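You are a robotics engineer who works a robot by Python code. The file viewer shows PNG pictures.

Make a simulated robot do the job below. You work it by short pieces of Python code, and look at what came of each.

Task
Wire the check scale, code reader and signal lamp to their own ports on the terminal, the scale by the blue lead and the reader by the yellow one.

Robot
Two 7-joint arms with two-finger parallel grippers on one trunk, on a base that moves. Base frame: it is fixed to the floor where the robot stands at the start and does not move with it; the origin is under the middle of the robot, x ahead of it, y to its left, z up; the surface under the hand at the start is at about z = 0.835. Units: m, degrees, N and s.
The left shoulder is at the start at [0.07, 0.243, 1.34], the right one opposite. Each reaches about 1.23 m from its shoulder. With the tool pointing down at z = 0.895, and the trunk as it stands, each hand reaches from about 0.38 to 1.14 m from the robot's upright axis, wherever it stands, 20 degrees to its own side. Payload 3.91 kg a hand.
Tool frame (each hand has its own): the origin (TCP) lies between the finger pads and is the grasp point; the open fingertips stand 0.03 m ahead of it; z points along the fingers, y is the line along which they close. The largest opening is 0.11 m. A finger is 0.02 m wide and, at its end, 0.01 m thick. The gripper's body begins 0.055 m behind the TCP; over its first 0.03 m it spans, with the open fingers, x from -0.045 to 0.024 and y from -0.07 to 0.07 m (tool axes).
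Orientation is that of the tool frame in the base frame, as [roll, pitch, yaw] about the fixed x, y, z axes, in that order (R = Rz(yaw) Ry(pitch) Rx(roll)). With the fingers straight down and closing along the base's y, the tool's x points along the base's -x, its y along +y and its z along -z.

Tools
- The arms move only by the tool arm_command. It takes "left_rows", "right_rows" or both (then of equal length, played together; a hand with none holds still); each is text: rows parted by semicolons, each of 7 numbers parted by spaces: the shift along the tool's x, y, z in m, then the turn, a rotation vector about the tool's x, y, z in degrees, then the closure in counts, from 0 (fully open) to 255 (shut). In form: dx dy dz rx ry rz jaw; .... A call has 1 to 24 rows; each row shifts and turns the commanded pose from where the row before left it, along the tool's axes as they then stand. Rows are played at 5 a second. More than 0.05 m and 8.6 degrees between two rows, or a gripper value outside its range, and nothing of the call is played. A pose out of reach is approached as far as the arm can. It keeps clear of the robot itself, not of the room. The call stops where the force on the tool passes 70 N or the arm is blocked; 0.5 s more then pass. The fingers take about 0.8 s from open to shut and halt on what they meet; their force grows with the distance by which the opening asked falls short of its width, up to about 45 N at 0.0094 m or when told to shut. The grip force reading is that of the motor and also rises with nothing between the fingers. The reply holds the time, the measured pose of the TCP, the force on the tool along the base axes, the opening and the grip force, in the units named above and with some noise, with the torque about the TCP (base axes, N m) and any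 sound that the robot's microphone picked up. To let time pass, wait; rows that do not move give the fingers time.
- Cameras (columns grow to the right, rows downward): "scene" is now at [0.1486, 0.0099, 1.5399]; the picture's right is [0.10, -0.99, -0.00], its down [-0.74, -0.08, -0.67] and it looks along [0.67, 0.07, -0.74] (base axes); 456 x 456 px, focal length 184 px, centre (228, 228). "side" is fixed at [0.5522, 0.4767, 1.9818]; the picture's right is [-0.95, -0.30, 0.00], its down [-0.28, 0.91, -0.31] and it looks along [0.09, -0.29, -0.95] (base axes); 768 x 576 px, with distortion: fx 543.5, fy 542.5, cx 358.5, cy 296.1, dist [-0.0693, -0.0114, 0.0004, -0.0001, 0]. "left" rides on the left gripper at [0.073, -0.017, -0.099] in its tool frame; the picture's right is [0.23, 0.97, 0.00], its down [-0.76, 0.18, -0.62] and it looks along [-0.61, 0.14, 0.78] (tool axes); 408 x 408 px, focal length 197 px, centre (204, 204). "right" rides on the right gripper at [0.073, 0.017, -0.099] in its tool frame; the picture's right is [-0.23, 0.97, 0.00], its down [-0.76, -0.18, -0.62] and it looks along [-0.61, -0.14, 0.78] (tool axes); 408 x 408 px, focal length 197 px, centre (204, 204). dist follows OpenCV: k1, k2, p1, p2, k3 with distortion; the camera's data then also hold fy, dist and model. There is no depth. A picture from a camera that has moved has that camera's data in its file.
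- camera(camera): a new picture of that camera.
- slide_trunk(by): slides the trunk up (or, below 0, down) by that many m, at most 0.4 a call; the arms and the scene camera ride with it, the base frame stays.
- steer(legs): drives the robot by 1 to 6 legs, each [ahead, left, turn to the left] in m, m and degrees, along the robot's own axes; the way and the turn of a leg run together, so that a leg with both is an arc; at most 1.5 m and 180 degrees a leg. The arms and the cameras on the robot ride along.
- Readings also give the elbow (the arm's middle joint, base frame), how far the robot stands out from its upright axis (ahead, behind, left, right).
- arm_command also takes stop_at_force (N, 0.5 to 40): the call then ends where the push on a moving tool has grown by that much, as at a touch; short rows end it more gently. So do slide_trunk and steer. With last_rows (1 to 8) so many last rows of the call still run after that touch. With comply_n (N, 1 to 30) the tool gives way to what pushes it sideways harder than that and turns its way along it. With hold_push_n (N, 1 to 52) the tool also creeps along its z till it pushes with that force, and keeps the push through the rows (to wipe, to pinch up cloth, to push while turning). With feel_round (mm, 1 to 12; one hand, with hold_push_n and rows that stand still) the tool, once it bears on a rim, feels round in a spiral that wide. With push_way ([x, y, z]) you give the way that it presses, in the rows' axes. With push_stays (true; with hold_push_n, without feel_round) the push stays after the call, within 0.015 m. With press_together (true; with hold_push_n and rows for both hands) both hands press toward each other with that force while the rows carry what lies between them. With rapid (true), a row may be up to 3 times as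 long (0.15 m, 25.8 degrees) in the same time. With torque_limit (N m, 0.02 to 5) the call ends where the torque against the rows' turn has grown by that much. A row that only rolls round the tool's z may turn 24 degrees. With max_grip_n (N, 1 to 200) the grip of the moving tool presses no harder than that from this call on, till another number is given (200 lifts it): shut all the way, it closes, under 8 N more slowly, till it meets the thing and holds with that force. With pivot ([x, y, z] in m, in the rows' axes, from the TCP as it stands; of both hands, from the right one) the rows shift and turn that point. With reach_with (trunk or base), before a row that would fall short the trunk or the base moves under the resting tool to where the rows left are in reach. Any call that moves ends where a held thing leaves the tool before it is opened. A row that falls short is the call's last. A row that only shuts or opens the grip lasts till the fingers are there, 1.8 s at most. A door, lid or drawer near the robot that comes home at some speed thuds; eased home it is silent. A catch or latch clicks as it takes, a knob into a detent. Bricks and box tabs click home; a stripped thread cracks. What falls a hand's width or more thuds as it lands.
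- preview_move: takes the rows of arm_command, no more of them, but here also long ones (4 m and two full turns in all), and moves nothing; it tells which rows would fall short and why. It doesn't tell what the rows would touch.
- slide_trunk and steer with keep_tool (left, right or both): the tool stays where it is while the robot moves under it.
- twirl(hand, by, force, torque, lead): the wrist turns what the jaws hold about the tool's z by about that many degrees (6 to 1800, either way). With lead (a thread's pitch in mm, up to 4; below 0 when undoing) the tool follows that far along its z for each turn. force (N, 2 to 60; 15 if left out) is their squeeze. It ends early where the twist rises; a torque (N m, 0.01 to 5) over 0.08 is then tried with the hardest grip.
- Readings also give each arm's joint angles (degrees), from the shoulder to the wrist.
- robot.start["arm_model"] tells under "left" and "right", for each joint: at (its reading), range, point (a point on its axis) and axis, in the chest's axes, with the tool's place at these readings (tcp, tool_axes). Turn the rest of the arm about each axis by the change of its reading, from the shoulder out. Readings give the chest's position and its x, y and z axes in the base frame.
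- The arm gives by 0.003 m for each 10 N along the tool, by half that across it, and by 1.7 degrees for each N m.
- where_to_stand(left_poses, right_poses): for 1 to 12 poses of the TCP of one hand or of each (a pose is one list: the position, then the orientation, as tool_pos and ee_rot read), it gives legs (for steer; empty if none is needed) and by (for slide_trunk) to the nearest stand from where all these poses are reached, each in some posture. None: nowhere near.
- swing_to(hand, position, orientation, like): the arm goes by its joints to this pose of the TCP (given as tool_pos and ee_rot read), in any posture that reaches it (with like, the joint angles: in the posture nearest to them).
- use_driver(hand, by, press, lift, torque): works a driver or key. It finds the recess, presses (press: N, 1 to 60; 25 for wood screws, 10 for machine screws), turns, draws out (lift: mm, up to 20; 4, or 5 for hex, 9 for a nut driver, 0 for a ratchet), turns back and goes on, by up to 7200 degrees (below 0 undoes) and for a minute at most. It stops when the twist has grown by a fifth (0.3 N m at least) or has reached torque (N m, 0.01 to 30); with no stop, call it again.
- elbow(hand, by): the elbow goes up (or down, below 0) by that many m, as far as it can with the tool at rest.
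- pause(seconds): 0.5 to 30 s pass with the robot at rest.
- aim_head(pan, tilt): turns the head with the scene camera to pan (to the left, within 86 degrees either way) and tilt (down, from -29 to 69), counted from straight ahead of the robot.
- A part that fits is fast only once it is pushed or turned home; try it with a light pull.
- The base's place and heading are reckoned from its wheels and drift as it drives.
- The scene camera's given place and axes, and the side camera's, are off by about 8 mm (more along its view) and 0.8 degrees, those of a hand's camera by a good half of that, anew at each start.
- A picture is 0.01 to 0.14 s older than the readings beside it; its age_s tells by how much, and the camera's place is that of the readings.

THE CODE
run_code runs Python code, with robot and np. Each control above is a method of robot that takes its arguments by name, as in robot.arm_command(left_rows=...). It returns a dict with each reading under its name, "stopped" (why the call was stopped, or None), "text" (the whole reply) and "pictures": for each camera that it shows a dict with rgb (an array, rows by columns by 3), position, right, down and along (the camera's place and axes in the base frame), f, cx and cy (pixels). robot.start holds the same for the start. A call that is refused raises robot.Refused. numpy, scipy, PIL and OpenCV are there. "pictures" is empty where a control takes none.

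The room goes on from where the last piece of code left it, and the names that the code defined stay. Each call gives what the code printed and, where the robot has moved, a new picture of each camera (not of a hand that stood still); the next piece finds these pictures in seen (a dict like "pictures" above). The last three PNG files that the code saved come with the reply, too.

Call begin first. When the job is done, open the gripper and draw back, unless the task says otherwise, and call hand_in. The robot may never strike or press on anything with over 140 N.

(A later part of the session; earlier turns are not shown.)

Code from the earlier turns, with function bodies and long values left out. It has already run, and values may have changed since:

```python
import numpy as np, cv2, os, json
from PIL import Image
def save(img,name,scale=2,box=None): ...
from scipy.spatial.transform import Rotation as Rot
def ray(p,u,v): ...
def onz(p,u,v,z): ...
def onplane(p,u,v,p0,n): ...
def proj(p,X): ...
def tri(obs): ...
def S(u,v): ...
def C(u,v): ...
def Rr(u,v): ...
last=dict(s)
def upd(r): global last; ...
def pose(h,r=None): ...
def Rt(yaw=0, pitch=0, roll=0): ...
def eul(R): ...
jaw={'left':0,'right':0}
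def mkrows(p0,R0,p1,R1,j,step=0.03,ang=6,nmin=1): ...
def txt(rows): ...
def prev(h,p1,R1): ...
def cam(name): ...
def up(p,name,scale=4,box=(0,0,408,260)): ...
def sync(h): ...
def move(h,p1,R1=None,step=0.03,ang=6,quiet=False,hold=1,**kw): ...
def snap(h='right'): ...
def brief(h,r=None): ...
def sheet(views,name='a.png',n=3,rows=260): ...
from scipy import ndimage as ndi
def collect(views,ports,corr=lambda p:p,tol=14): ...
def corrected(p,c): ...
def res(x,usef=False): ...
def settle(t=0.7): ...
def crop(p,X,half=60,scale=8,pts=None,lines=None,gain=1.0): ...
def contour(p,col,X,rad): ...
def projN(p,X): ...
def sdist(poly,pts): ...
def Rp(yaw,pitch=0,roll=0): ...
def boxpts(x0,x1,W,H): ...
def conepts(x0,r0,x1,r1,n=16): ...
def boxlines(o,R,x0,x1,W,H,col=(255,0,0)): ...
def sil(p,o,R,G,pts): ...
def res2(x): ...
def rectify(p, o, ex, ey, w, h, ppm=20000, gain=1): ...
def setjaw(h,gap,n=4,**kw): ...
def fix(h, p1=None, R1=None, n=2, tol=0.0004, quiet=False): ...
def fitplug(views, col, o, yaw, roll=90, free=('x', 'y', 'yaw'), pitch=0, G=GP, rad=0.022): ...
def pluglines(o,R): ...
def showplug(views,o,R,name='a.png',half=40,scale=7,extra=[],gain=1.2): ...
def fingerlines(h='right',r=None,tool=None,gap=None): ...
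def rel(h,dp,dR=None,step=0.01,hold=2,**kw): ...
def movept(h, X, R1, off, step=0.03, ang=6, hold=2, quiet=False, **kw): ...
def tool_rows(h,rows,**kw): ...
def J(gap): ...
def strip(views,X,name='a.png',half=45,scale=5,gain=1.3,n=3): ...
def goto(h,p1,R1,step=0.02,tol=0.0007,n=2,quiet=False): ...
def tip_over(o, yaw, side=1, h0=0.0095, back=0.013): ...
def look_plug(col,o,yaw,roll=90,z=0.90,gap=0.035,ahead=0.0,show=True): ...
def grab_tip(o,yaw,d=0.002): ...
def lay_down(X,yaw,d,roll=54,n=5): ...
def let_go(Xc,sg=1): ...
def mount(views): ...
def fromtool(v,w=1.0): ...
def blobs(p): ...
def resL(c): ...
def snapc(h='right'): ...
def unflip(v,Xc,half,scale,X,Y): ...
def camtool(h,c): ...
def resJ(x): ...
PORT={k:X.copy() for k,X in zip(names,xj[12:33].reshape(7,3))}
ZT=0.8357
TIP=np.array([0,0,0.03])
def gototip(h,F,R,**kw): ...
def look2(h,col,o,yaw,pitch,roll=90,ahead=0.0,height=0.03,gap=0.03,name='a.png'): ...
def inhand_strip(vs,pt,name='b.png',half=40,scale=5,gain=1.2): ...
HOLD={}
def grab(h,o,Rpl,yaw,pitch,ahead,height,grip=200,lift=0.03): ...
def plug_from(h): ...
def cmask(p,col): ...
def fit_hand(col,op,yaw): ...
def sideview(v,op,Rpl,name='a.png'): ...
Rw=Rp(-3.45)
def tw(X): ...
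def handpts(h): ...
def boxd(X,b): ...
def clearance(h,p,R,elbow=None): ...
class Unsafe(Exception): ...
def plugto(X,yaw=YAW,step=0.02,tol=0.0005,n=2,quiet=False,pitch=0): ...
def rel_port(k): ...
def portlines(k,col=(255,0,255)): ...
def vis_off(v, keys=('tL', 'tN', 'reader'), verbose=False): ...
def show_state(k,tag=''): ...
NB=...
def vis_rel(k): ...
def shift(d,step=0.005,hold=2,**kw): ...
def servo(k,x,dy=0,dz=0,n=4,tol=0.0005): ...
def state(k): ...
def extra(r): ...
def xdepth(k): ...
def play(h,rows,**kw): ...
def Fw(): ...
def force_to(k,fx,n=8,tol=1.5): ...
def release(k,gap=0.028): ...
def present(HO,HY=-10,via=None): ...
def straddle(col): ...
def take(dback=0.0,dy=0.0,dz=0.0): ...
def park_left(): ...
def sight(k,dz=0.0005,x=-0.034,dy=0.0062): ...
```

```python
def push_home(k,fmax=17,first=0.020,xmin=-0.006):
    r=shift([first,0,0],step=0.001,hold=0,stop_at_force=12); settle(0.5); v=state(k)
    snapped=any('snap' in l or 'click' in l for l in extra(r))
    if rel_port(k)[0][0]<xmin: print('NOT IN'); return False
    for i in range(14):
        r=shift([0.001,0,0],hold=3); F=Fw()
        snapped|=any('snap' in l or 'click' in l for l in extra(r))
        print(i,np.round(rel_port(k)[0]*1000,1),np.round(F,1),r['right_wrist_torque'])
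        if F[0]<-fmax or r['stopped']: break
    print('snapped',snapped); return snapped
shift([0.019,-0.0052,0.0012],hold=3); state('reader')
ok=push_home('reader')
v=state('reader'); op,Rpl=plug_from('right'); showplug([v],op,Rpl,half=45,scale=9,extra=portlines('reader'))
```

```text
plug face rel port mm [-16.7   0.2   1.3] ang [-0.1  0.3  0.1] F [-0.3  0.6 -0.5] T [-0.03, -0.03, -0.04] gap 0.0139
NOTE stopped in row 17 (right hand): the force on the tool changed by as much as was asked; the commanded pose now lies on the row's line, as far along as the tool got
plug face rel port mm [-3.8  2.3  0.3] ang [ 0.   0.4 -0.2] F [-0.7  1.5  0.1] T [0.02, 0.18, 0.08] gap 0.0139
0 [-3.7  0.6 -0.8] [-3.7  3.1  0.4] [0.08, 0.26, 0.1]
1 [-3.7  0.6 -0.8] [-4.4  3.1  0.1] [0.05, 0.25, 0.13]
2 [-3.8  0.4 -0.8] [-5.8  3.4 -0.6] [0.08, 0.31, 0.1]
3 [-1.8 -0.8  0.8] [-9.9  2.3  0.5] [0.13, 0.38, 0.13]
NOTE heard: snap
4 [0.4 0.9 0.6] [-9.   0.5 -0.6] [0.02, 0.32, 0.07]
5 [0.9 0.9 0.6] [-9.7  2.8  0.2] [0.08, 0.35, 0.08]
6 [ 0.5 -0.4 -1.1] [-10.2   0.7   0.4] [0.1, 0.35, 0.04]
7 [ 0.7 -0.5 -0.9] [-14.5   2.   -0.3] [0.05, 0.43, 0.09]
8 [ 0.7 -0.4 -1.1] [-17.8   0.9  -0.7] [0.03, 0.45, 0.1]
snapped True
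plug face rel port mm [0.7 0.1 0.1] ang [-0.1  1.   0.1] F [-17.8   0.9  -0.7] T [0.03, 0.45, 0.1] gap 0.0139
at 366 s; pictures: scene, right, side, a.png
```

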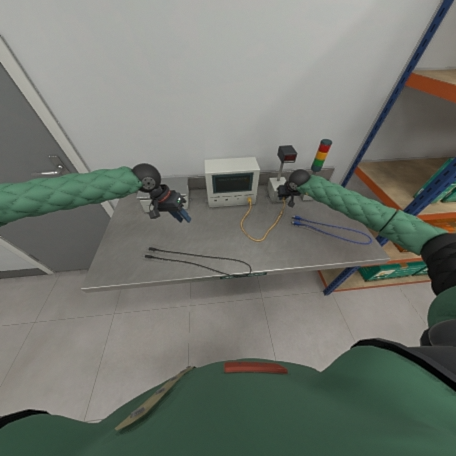

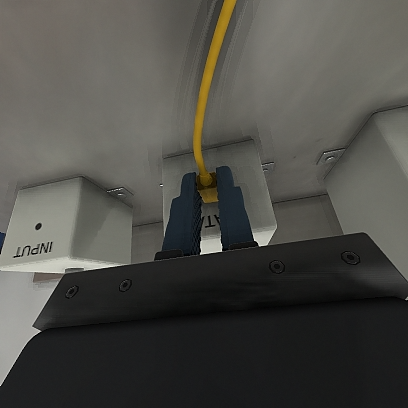

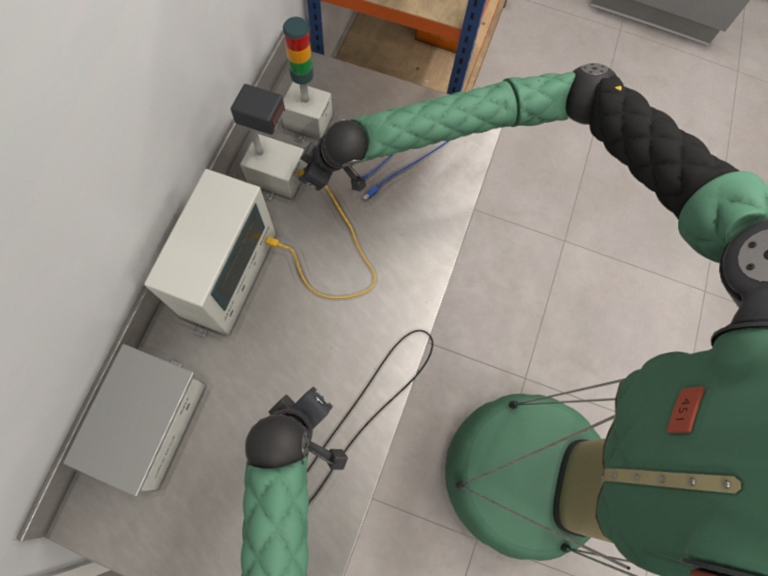

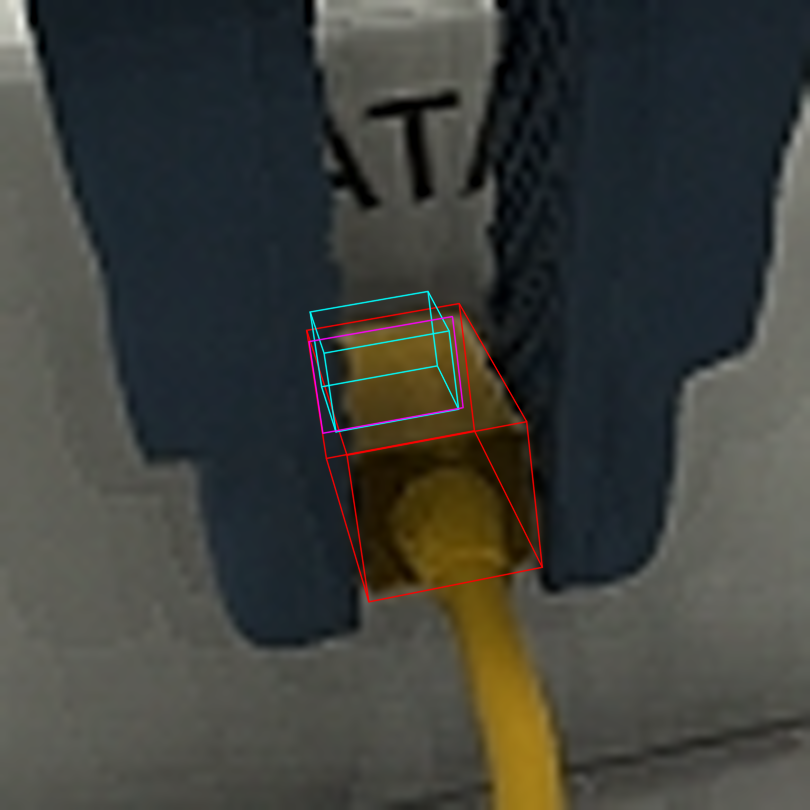

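```python
force_to('reader',5); state('reader'); force_to('reader',-3)
v=release('reader'); showplug([v],PORT['reader'],Rw,name='b.png',half=45,scale=7)
move('right',[0.77,-0.11,0.96],Rt(0,20),hold=0)
move('right',[0.74,-0.11,0.945],Rt(20,0),hold=2); settle(); v=snapc('right')
m=cmask(v,'b')>0.6; dt=ndi.distance_transform_edt(m); lab,n=ndi.label(dt>4.5)
cs=[onz(v,c[1]+0.5,c[0]+0.5,0.845) for c in ndi.center_of_mass(dt>4.5,lab,range(1,n+1))]; print(cs)
BP=[]; ims=[]
for c in cs:
    if np.linalg.norm(c[:2]-[0.72,-0.12])<0.06:
        o,R,q=fitplug([v],'b',np.r_[c[:2]+0.013*np.array([0.5,0.866]),ZT+0.0072],60); BP.append((o,q['yaw']))
        ims.append(np.ascontiguousarray(crop(v,o,40,7,lines=pluglines(o,R))[0][::-1,::-1]))
Image.fromarray(np.hstack(ims)).save('a.png')
```

```text
[ 0.7 -0.4 -1. ] [-15.1   1.4   0.9]
   [ 0.8 -0.5 -1.1] [-7.9  0.2  0.3]
   [ 0.7 -0.5 -1. ] [-2.4 -1.2  0. ]
   [ 0.6 -0.4 -1.1] [ 1.9  1.  -0.8]
   [ 0.6 -0.5 -1.1] [ 1.4  1.8 -0.2]
   [ 0.7 -0.5 -1.1] [6.  2.2 0. ]
plug face rel port mm [0.7 0.4 0. ] ang [ 0.   0.1 -0. ] F [6.  2.2 0. ] T [0.05, 0.11, 0.09] gap 0.0139
   [ 0.6 -0.5 -1.1] [-1.1  2.9 -0.3]
   [ 0.6 -0.5 -1. ] [-1.4  3.3  0.5]
   [ 0.6 -0.5 -1. ] [-2.   2.6 -0.7]
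r t 375.4 pos [0.845, -0.0889, 0.907] rot [180.0, 30.1, 176.7] F [-0.8, 1.6, -0.3] T [-0.01, 0.0, 0.03] gap 0.0276 grip 0.2 elb [ 0.31 -0.33  1.1 ] 
r t 376.9 pos [0.8328, -0.0883, 0.9384] rot [180.0, 30.1, 176.7] F [-0.5, 0.2, 0.0] T [-0.03, -0.05, 0.0] gap 0.0276 grip 0.1 elb [ 0.3  -0.34  1.12] 
r t 379.0 pos [0.7706, -0.109, 0.9563] rot [179.9, 19.9, 179.5] F [0.6, 0.0, 0.7] T [-0.01, 0.01, -0.04] gap 0.0276 grip 0.0 elb [ 0.27 -0.37  1.15] 
r t 380.9 pos [0.742, -0.1097, 0.9448] rot [179.7, -0.1, -160.1] F [0.6, 0.8, 0.3] T [0.0, -0.02, 0.0] gap 0.0276 grip 0.0 elb [ 0.3  -0.36  1.16] 
[array([ 0.6983, -0.1313,  0.845 ]), array([ 0.7053, -0.1187,  0.845 ]), array([ 0.7406, -0.1363,  0.845 ])]
plug [ 0.7137 -0.106   0.8429] ypr [59.4  0.  90. ] res 0.76 101
plug [ 0.7137 -0.106   0.8429] ypr [59.8  0.  90. ] res 0.7 105
plug [ 0.7491 -0.1246  0.8429] ypr [60.8  0.  90. ] res 0.54 98
at 382 s; pictures: scene, right, side, b.png, a.png
```

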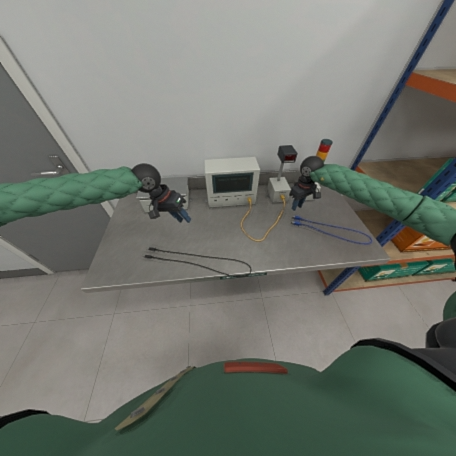

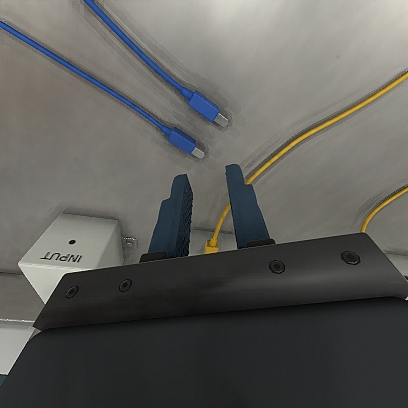

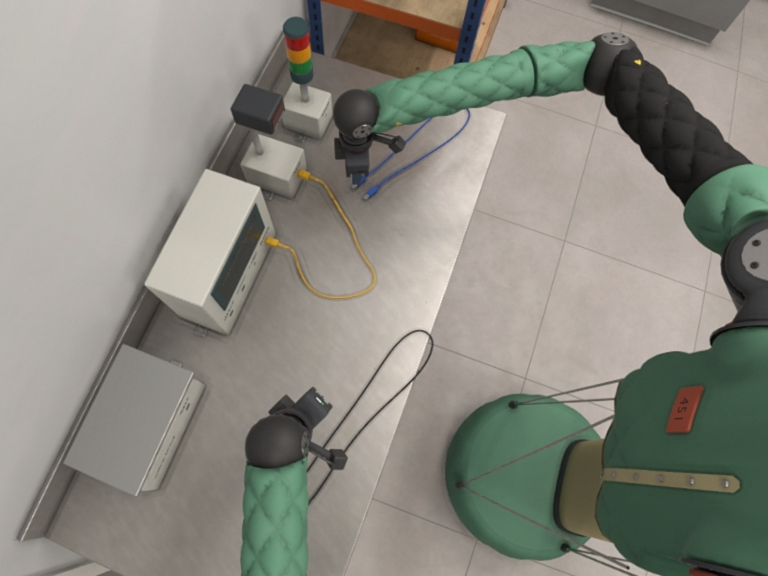

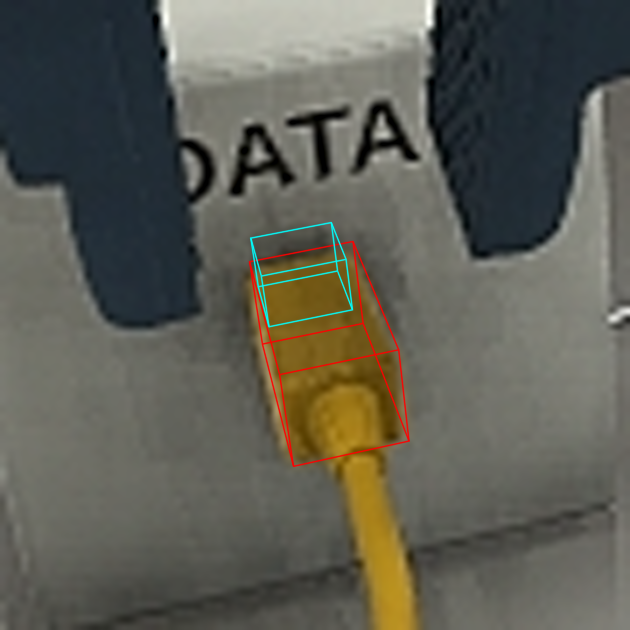

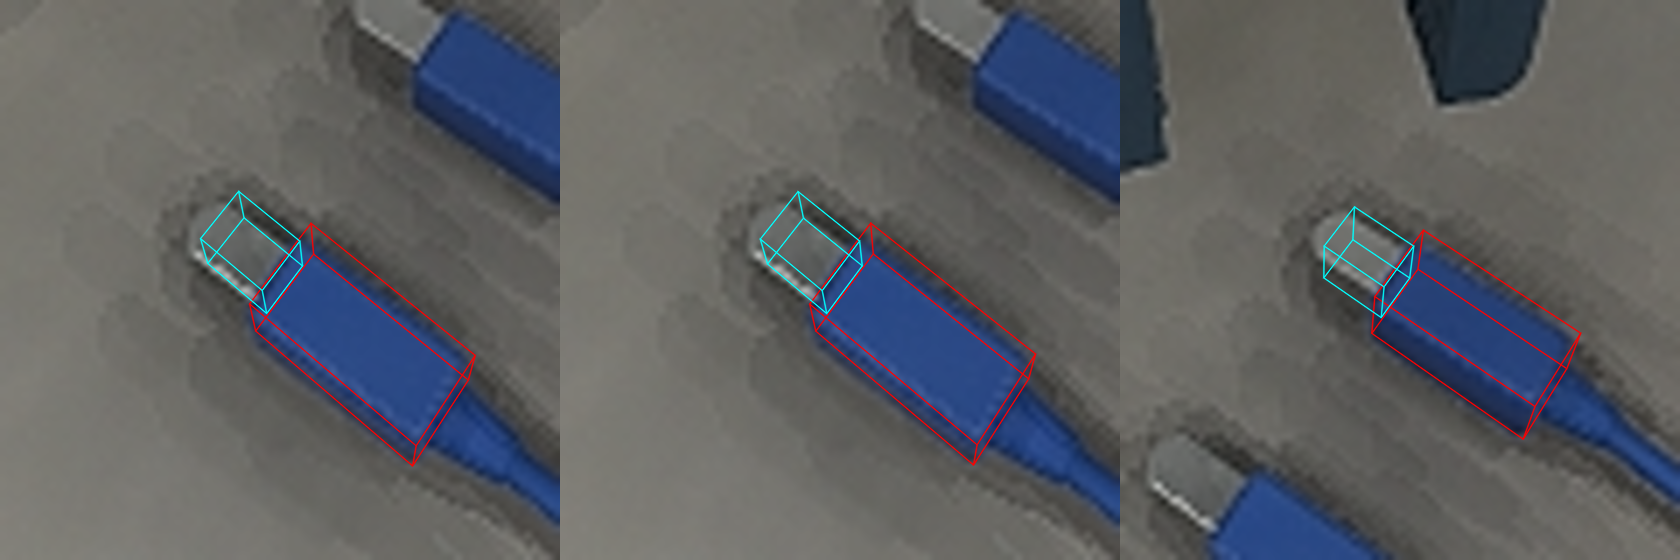

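```python
GP=np.array([0.0272,0.0126,0.0144,0.0076,0.0046,0.0033,0.0026])
GPB=np.array([0.0272,0.0126,0.0144,0.0076,0.0042,0.0029,0.0022])
_fit=fitplug
def fitplug(views,col,o,yaw,**kw):
    kw.setdefault('G',GPB if col=='b' else GP); return _fit(views,col,o,yaw,**kw)
ob1,R,q=fitplug([v],'b',[0.7491,-0.1246,ZT+0.0072],60.8); yb1=q['yaw']
ob2,R,q=fitplug([v],'b',[0.7137,-0.106,ZT+0.0072],60); yb2=q['yaw']
move('right',[0.66,-0.14,1.03],Rt(0,15),hold=0)
move('right',[0.52,-0.22,1.10],Rt(-10,25),hold=1)
sync('left'); prev('left',[0.70,0.15,1.0],Rt(20,0))
move('left',[0.70,0.15,1.0],Rt(20,0),hold=0); print(last['left_joint angles'])
prev('left',[0.75,-0.11,0.90],Rt(60,-10))
move('left',[0.745,-0.10,0.95],Rt(60,-10),hold=0)
o,R,q,v=look2('left','b',ob1,yb1,-10,ahead=0.012); print(o-ob1,clearance('left',*pose('left'),last['left_elbow']))
```

```text
plug [ 0.7488 -0.1246  0.8429] ypr [60.3  0.  90. ] res 0.57 98
plug [ 0.7133 -0.1059  0.8429] ypr [60.1  0.  90. ] res 0.63 106
r t 383.7 pos [0.6595, -0.1382, 1.0314] rot [-179.9, 14.8, -179.9] F [0.0, 0.2, 0.4] T [0.01, 0.0, -0.03] gap 0.0276 grip 0.3 elb [ 0.19 -0.42  1.24] 
r t 386.3 pos [0.5216, -0.2177, 1.1012] rot [-180.0, 24.9, 169.7] F [0.4, -0.8, -0.4] T [-0.01, -0.01, 0.03] gap 0.0276 grip 0.1 elb [ 0.02 -0.44  1.44] 
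every row is in reach
l t 390.4 pos [0.7018, 0.1476, 0.9985] rot [179.9, 0.3, -160.2] F [0.0, -1.2, 0.7] T [0.0, 0.0, 0.01] gap 0.0308 grip 0.0 elb [0.6  0.64 1.27] 
[83.3, 10.1, -97.3, 93.2, 82.2, -81.8, 103.6]
every row is in reach
l t 394.0 pos [0.7475, -0.0985, 0.9505] rot [179.9, -10.1, -120.0] F [1.3, 0.1, 0.1] T [0.02, -0.02, -0.01] gap 0.0308 grip 0.0 elb [0.56 0.39 1.21] 
l t 395.3 pos [0.7581, -0.1103, 0.8949] rot [-179.8, -9.8, -119.6] F [0.7, -0.7, 0.3] T [-0.01, 0.02, 0.02] gap 0.0308 grip 0.0 elb [0.54 0.36 1.18] 
plug [ 0.7461 -0.1239  0.8429] ypr [64.2  0.  90. ] res 0.73 151
[72.1, -19.8, -93.4, 45.8, 83.6, -73.8, 125.6]
[-0.0028  0.0007  0.    ] (0.0339, 'body', 'rhead')
at 396 s; pictures: scene, right, left, side, a.png
```

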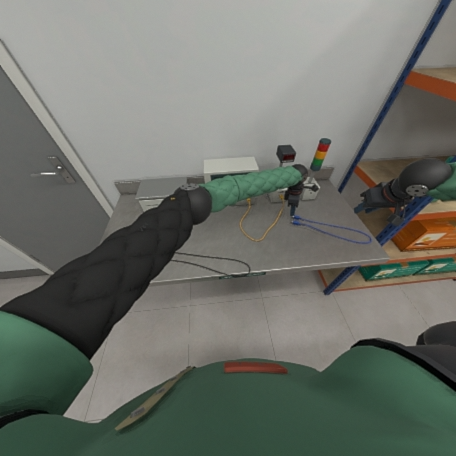

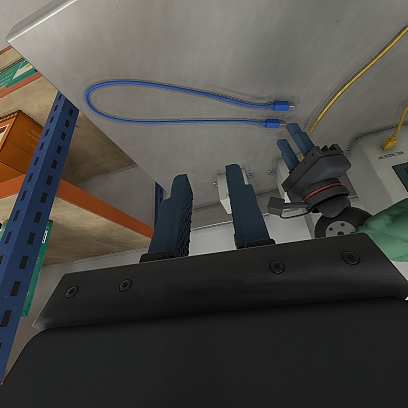

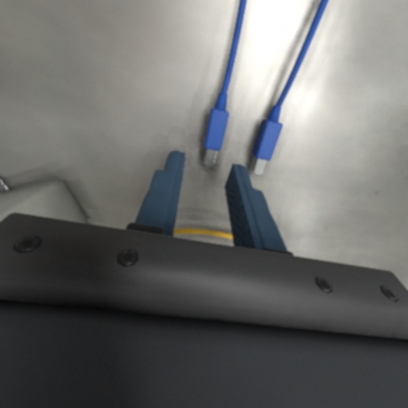

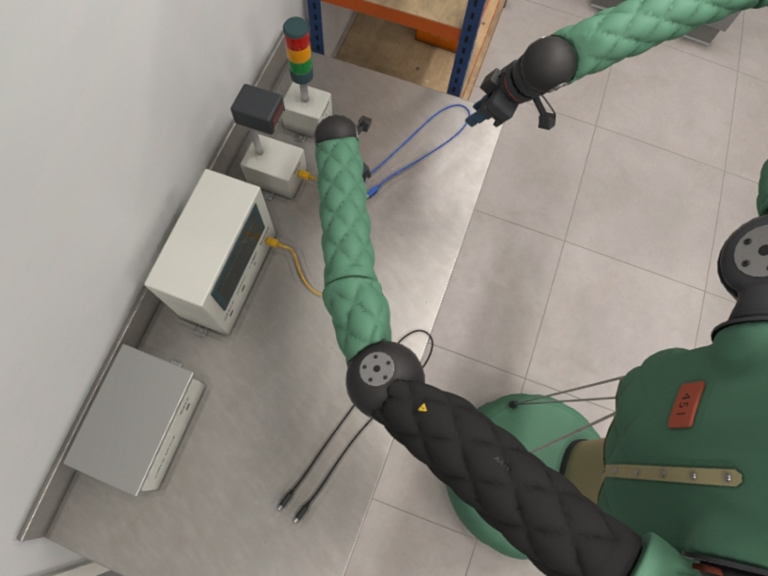

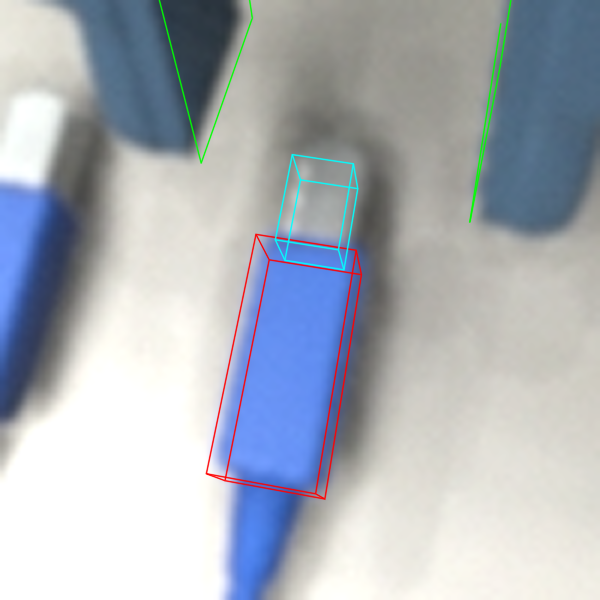

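```python
om=0.5*o+0.5*ob1
grab('left',om,R,61.5,-10,0.0125,0.0045)
```

```text
l t 401.3 pos [0.7552, -0.1083, 0.8704] rot [179.9, -10.1, -118.5] F [0.6, 0.4, 0.4] T [0.01, -0.01, 0.02] gap 0.0308 grip 0.1 elb [0.53 0.36 1.17] 
l t 403.1 pos [0.7564, -0.109, 0.8704] rot [179.8, -10.1, -118.5] F [-0.2, 0.4, 0.2] T [-0.02, 0.0, -0.02] gap 0.0066 grip 45.2 elb [0.53 0.36 1.17] 
l t 404.4 pos [0.756, -0.1106, 0.9007] rot [179.8, -10.1, -118.5] F [-0.2, 0.3, 0.1] T [-0.01, -0.01, 0.0] gap 0.0066 grip 45.4 elb [0.54 0.37 1.19]
at 404 s; pictures: scene, left, side, b.png
```

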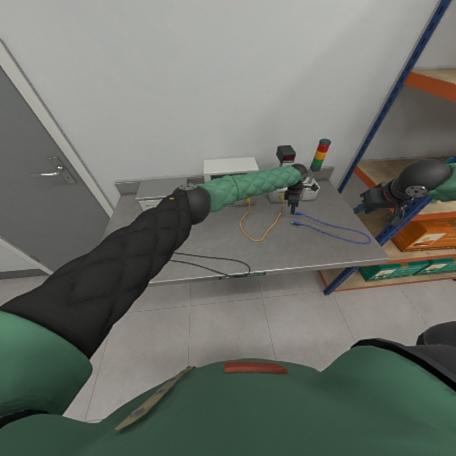

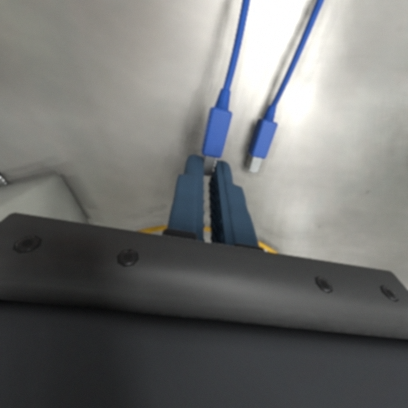

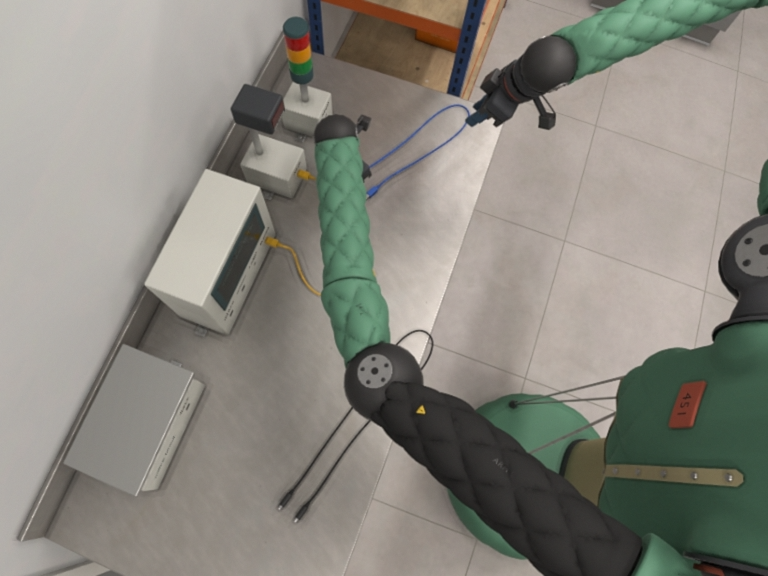

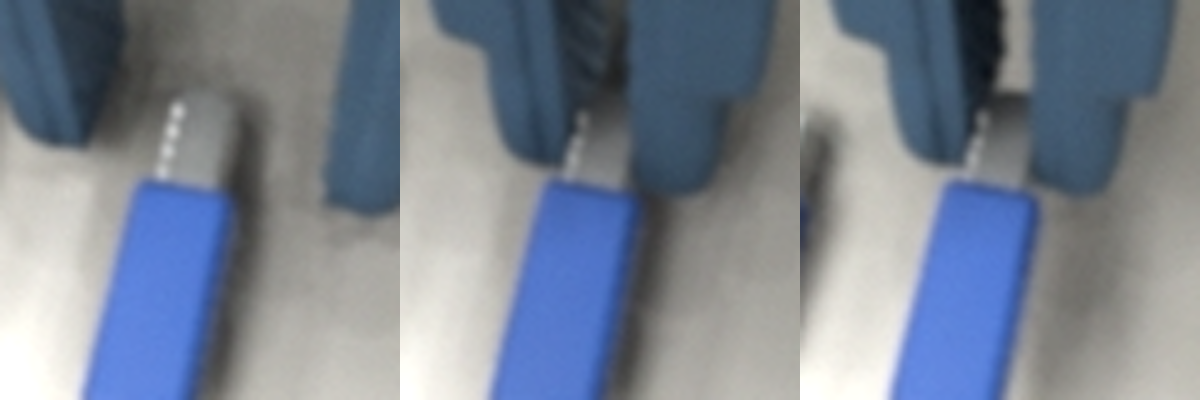

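```python
oh=HOLD['left'][0]; sync('left')
movept('left',[0.735,-0.09,0.95],Rt(65,-10),oh,hold=0,step=0.02)
movept('left',[0.735,0.10,0.965],Rt(60,-10),oh,hold=0,step=0.02); a=cam('side')
movept('left',[0.72,0.20,0.965],Rt(30,-10),oh,hold=0,step=0.02)
present(np.array([0.71,0.20,0.965]))
Image.fromarray(cv2.resize(a['rgb'][50:500,100:550],None,fx=2,fy=2,interpolation=cv2.INTER_CUBIC)).save('b.png')
```

```text
l t 405.8 pos [0.7423, -0.0727, 0.9762] rot [-179.9, -10.0, -115.2] F [-0.5, 0.0, -0.1] T [0.03, -0.03, -0.01] gap 0.0066 grip 44.9 elb [0.58 0.43 1.22] 
l t 409.6 pos [0.7446, 0.1169, 0.9889] rot [-179.9, -10.0, -119.8] F [-0.6, 0.7, -0.6] T [0.0, 0.02, 0.0] gap 0.0066 grip 44.7 elb [0.6  0.62 1.23] 
l t 411.7 pos [0.7349, 0.211, 0.9912] rot [-179.9, -10.2, -149.6] F [-0.4, -0.1, -0.3] T [0.0, -0.02, 0.01] gap 0.0066 grip 45.2 elb [0.59 0.7  1.24] 
l t 416.9 pos [0.7322, 0.2259, 0.9635] rot [-90.2, 0.3, 159.7] F [0.0, 0.3, -0.3] T [0.01, -0.02, 0.01] gap 0.0066 grip 45.2 elb [0.43 0.75 0.97] 
l t 418.4 pos [0.7323, 0.2257, 0.9636] rot [-90.1, 0.2, 159.8] F [0.6, 0.0, -0.2] T [0.01, -0.03, -0.01] gap 0.0066 grip 45.2 elb [0.49 0.79 1.07] 
[56.4, 26.7, -79.8, 82.6, 157.3, -55.5, -11.8] (0.0579, 'body', 'table')
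at 418 s; pictures: scene, left, side, b.png
```

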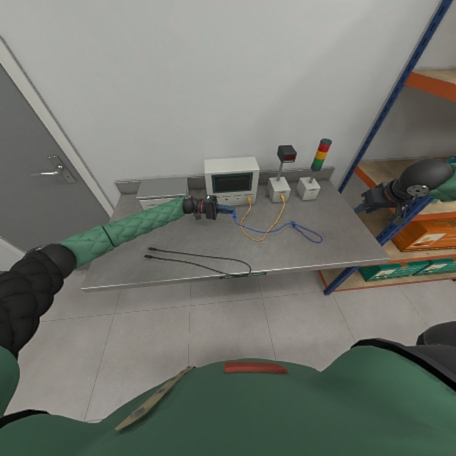

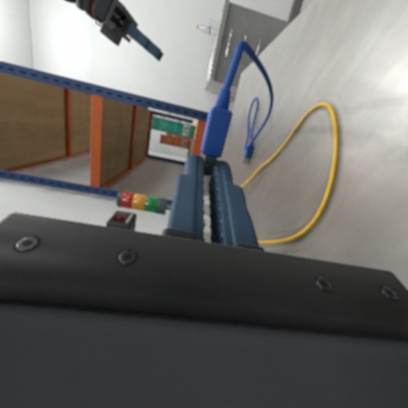

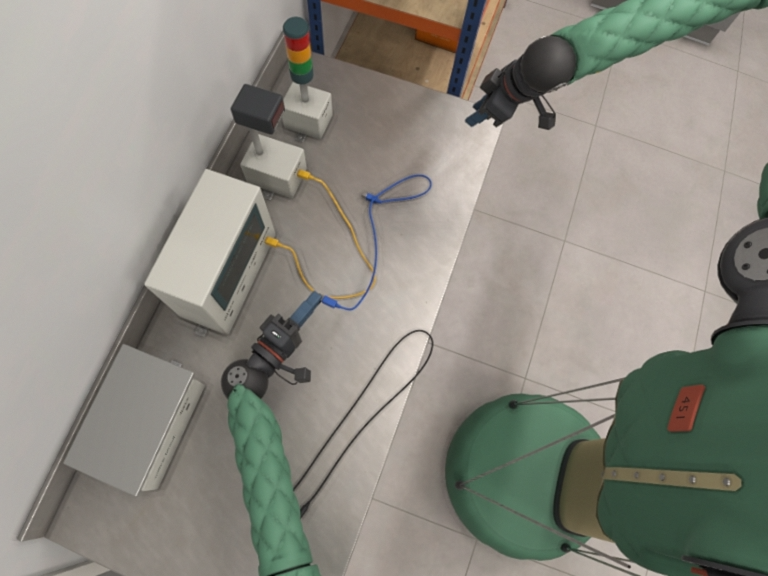

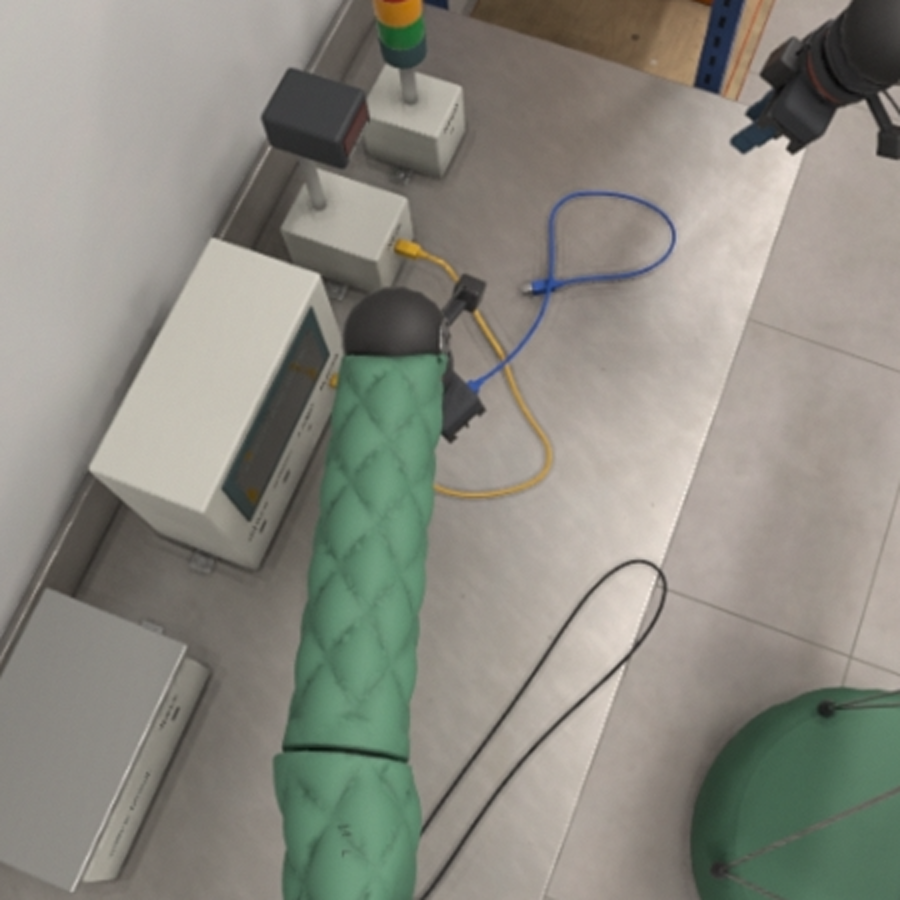

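```python
sync('right'); move('right',[0.60,0.0,1.06],Rt(-10,30),hold=0)
dy=straddle('b')
```

```text
r t 421.1 pos [0.6001, 0.0028, 1.0585] rot [179.7, 29.5, 169.8] F [0.1, 0.6, 0.7] T [0.0, 0.01, -0.03] gap 0.0276 grip 0.1 elb [ 0.23 -0.4   1.19] 
plug [0.7101 0.2018 0.963 ] [ -0.116   -0.0809 -10.2   ]
plug [0.7101 0.2028 0.9642] ypr [-10.2   0.    0. ] res 0.86 142
dy 0.00106954163604036
r t 427.1 pos [0.6807, 0.2068, 0.9818] rot [-179.9, 29.9, 170.0] F [0.0, 0.6, 0.3] T [0.01, -0.01, 0.0] gap 0.0317 grip 0.0 elb [ 0.4  -0.23  1.07] 
plug [0.7099 0.2014 0.9629] ypr [-10.2   0.    0. ] res 1.08 141
plug in right tool [-0.0168 -0.0016  0.0306] [-0.0162 -0.0002  0.0311]
at 428 s; pictures: scene, right, side, a.png
```

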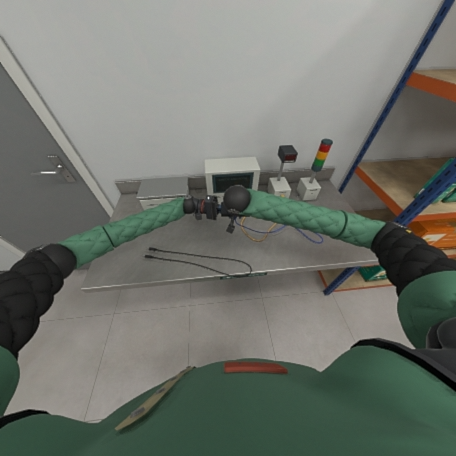

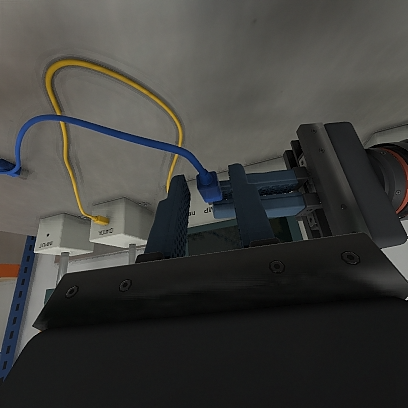

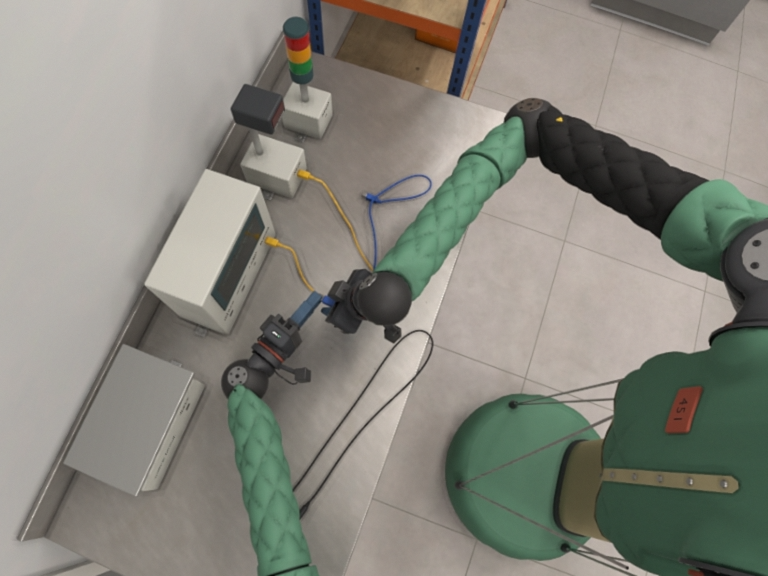

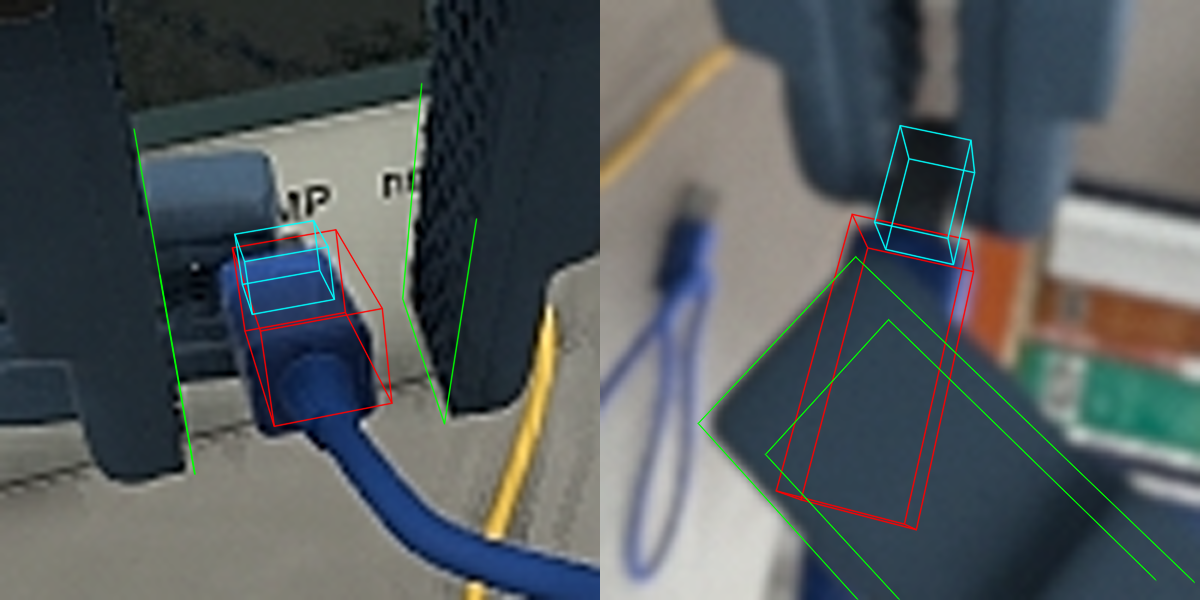

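```python
vr,vl=take(0.001,0.0,0.0)
```

```text
r t 430.1 pos [0.6797, 0.2075, 0.9839] rot [-180.0, 30.4, 169.8] F [0.1, -0.6, 0.9] T [-0.05, 0.0, 0.14] gap 0.0136 grip 45.0 elb [ 0.4  -0.23  1.07] 
l t 430.1 pos [0.7323, 0.2239, 0.9636] rot [-90.2, 0.2, 159.5] F [0.1, 0.1, -1.2] T [0.02, -0.06, -0.11] gap 0.0066 grip 44.5 elb [0.49 0.79 1.07] 
[array([-0.0168, -0.0015,  0.0306]), array([-0.0165, -0.002 ,  0.0334])]
at 433 s; pictures: scene, right, left, side, a.png, b.png
```

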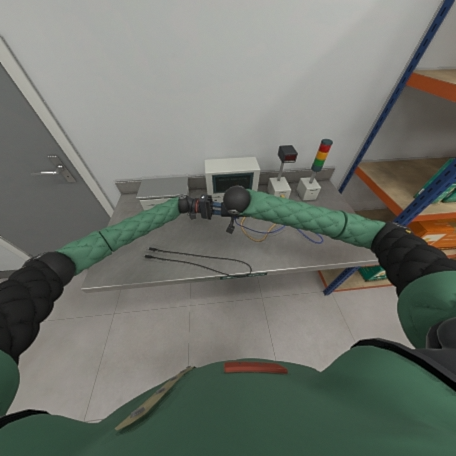

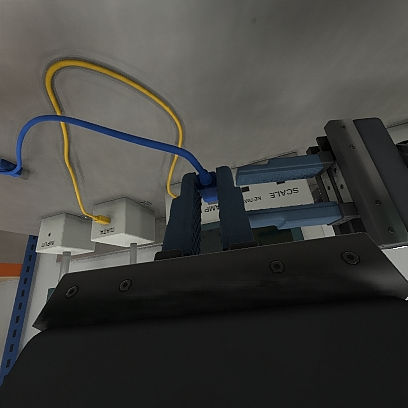

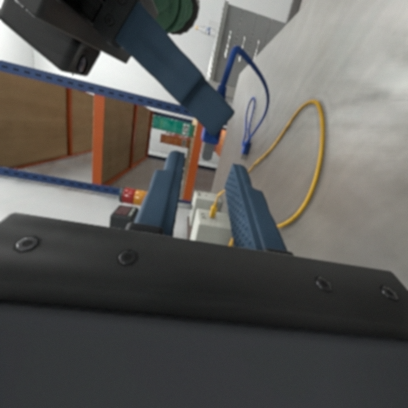

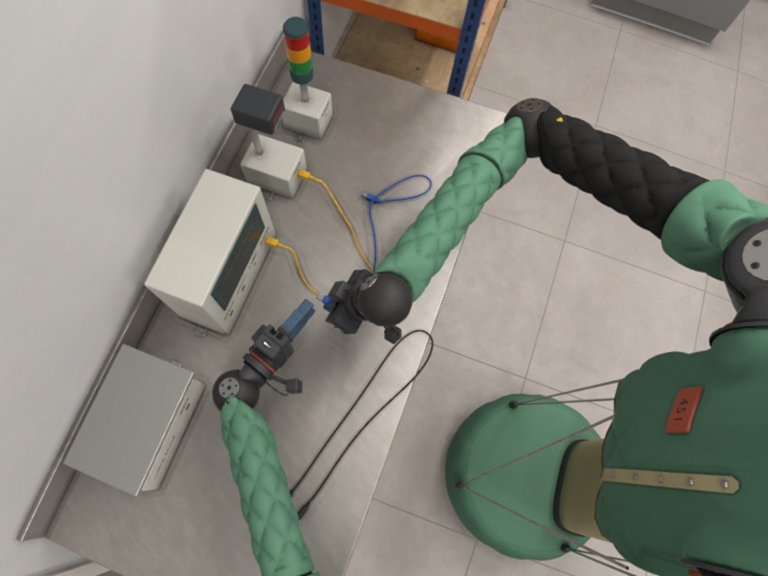

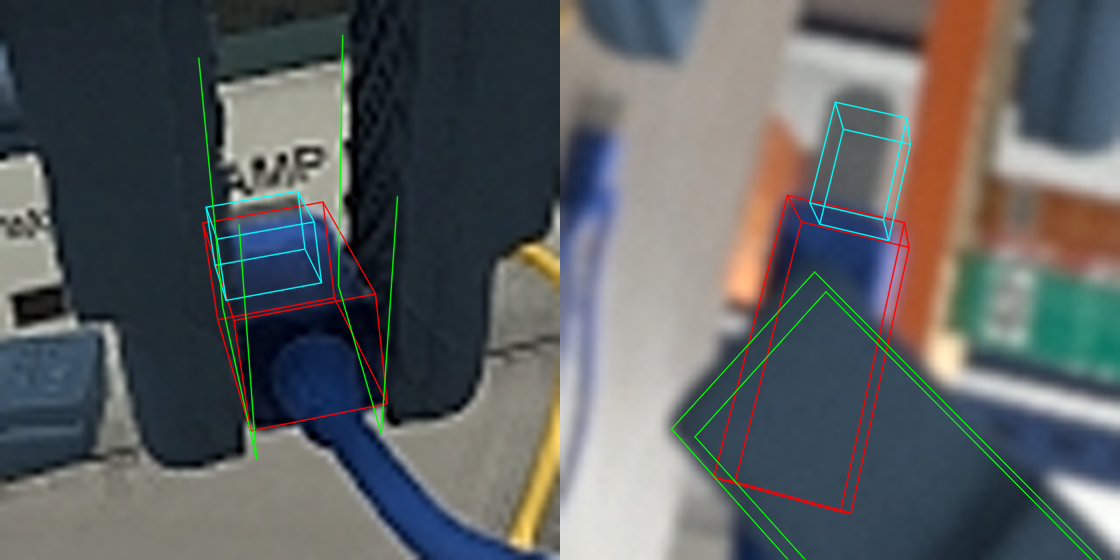

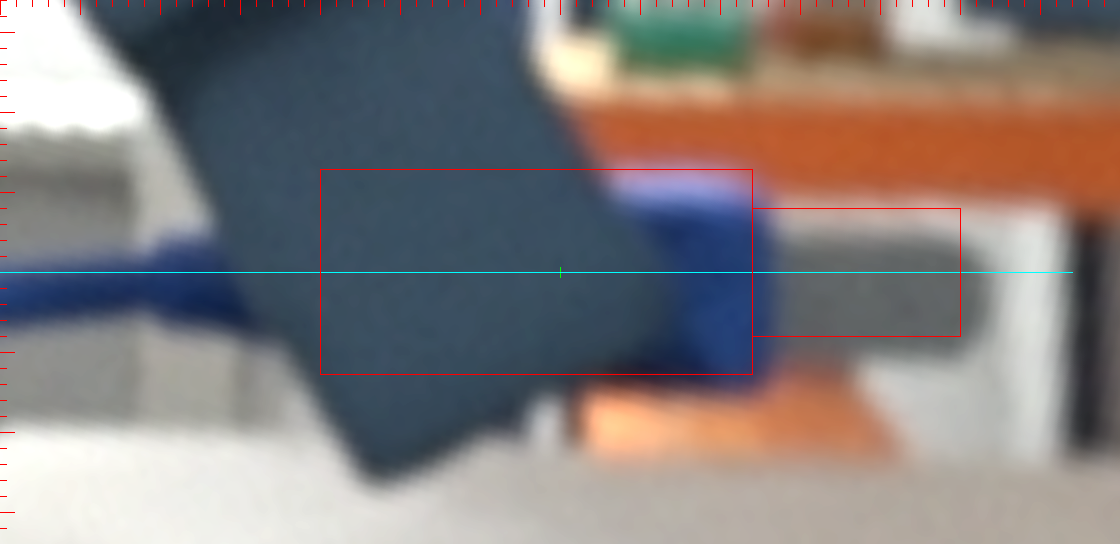

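```python
def park_left(y=0.62):
    sync('left'); p,R=pose('left')
    move('left',p+[-0.02,0.12,0.05],hold=0,quiet=True)
    move('left',[0.62,max(y,p[1]+0.3),1.05],Rt(-30,10,-20),hold=1)
park_left()
v,e,o_=sight('tS',dz=0.001,dy=0.007)
```

```text
l t 439.4 pos [0.6176, 0.6171, 1.0492] rot [-159.5, 9.4, 153.8] F [0.1, 0.3, 0.6] T [0.01, -0.01, 0.02] gap 0.0307 grip 0.2 elb [0.28 1.06 1.24] 
r t 444.1 pos [0.8343, 0.282, 0.9078] rot [179.9, 29.8, 176.6] F [-0.1, 0.5, 0.1] T [0.01, 0.0, -0.01] gap 0.0136 grip 45.0 elb [ 0.47 -0.14  1.06] 
[-33.    9.4   2.4] [0.1 0.2 0.1] [('tN', array([ 0. , -0.6, -0.8])), ('tL', array([-0. ,  0. , -0.8]))]
at 445 s; pictures: scene, right, left, side, a.png
```

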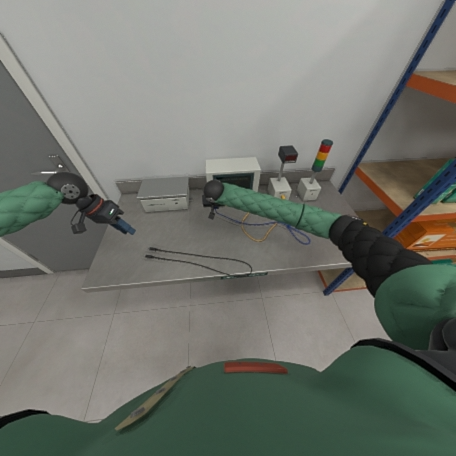

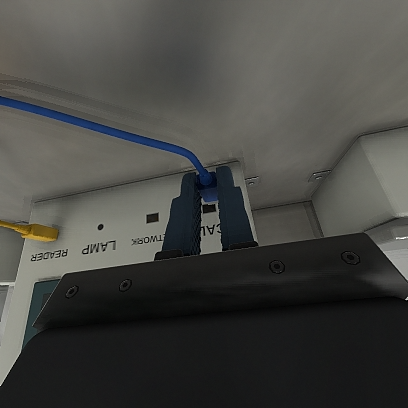

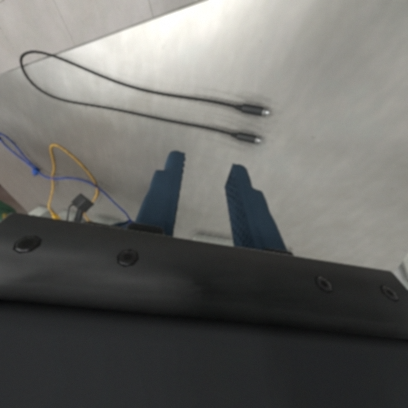

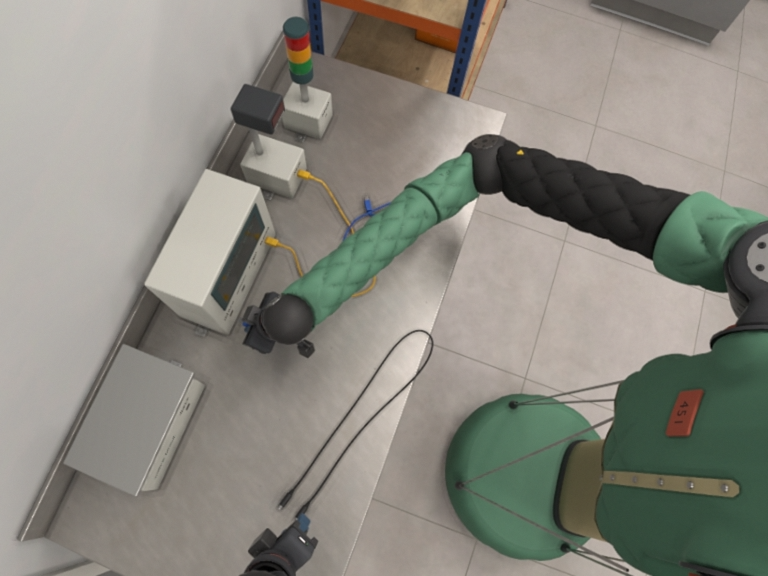

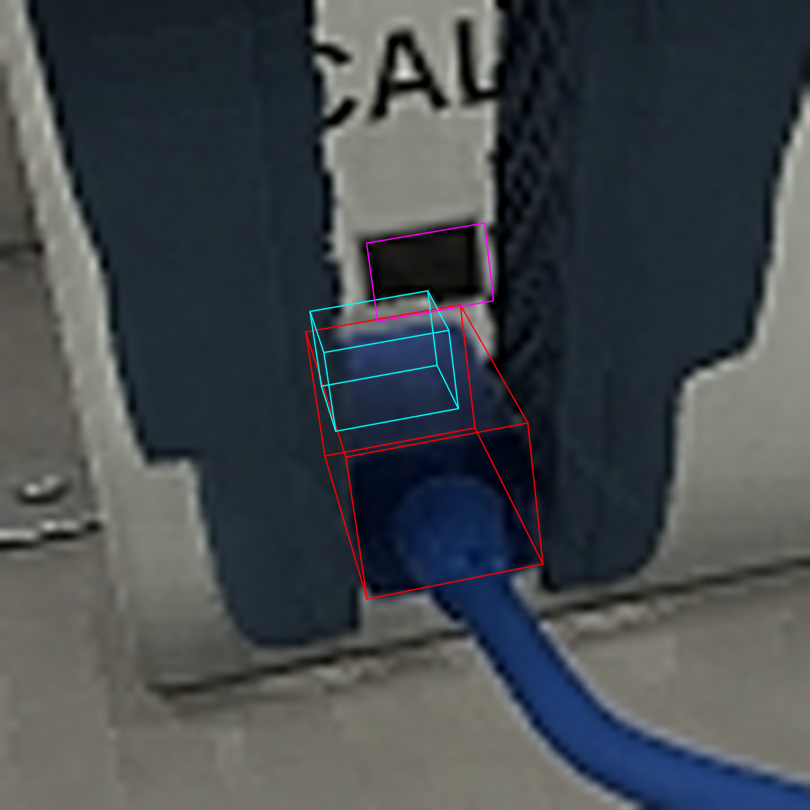

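```python
shift([0.016,-0.0087,-0.0007],hold=3)
servo('tS',-0.017,0,0.001,n=2,tol=0.0008)
ok=push_home('tS')
v=state('tS'); op,Rpl=plug_from('right'); showplug([v],op,Rpl,half=45,scale=9,extra=portlines('tS'))
```

```text
0 [-16.9  -0.9   0.8] [-0.1 -0.2  0.1] ['tL']
1 [-16.9  -0.9   0.8] [-0.1 -0.2  0.1] ['tL']
2 [-18.1   0.7   0.8] [-0.1 -0.2  0.1] ['tN', 'tL']
NOTE stopped in row 20 (right hand): the force on the tool changed by as much as was asked; the commanded pose now lies on the row's line, as far along as the tool got
plug face rel port mm [-2.4  0.7  0.8] ang [-0.2  0.1  0.1] F [6.2 2.3 0.1] T [0.03, 0.0, 0.1] gap 0.0135
0 [-2.3  0.3  0.1] [2.8 4.1 0.2] [0.08, 0.03, 0.16]
1 [-2.3  0.3  0.1] [-0.5  3.  -0.2] [0.04, 0.08, 0.11]
2 [-2.3  0.3  0.1] [-4.8  3.2  0. ] [0.05, 0.19, 0.14]
3 [-2.3  0.4  0.1] [-8.1  0.9  0. ] [0.03, 0.25, 0.03]
NOTE heard: snap
4 [ 0.3 -0.2 -0. ] [-8.7  0.5 -0.8] [0.03, 0.25, 0.0]
5 [1.  0.2 1. ] [-8.9  0.3 -0.8] [0.0, 0.3, 0.0]
6 [1.5 0.2 1. ] [-10.5   0.1   0.2] [0.02, 0.31, 0.01]
7 [ 1.3  0.6 -0.3] [-15.3  -1.5   0. ] [-0.01, 0.35, 0.0]
8 [ 1.3  0.6 -0.3] [-18.2  -1.7  -0.4] [0.01, 0.31, 0.0]
snapped True
plug face rel port mm [ 1.3 -0.   0.4] ang [-0.3  0.7 -0.1] F [-18.2  -1.7  -0.4] T [0.01, 0.31, 0.0] gap 0.0135
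at 461 s; pictures: scene, right, side, a.png
```

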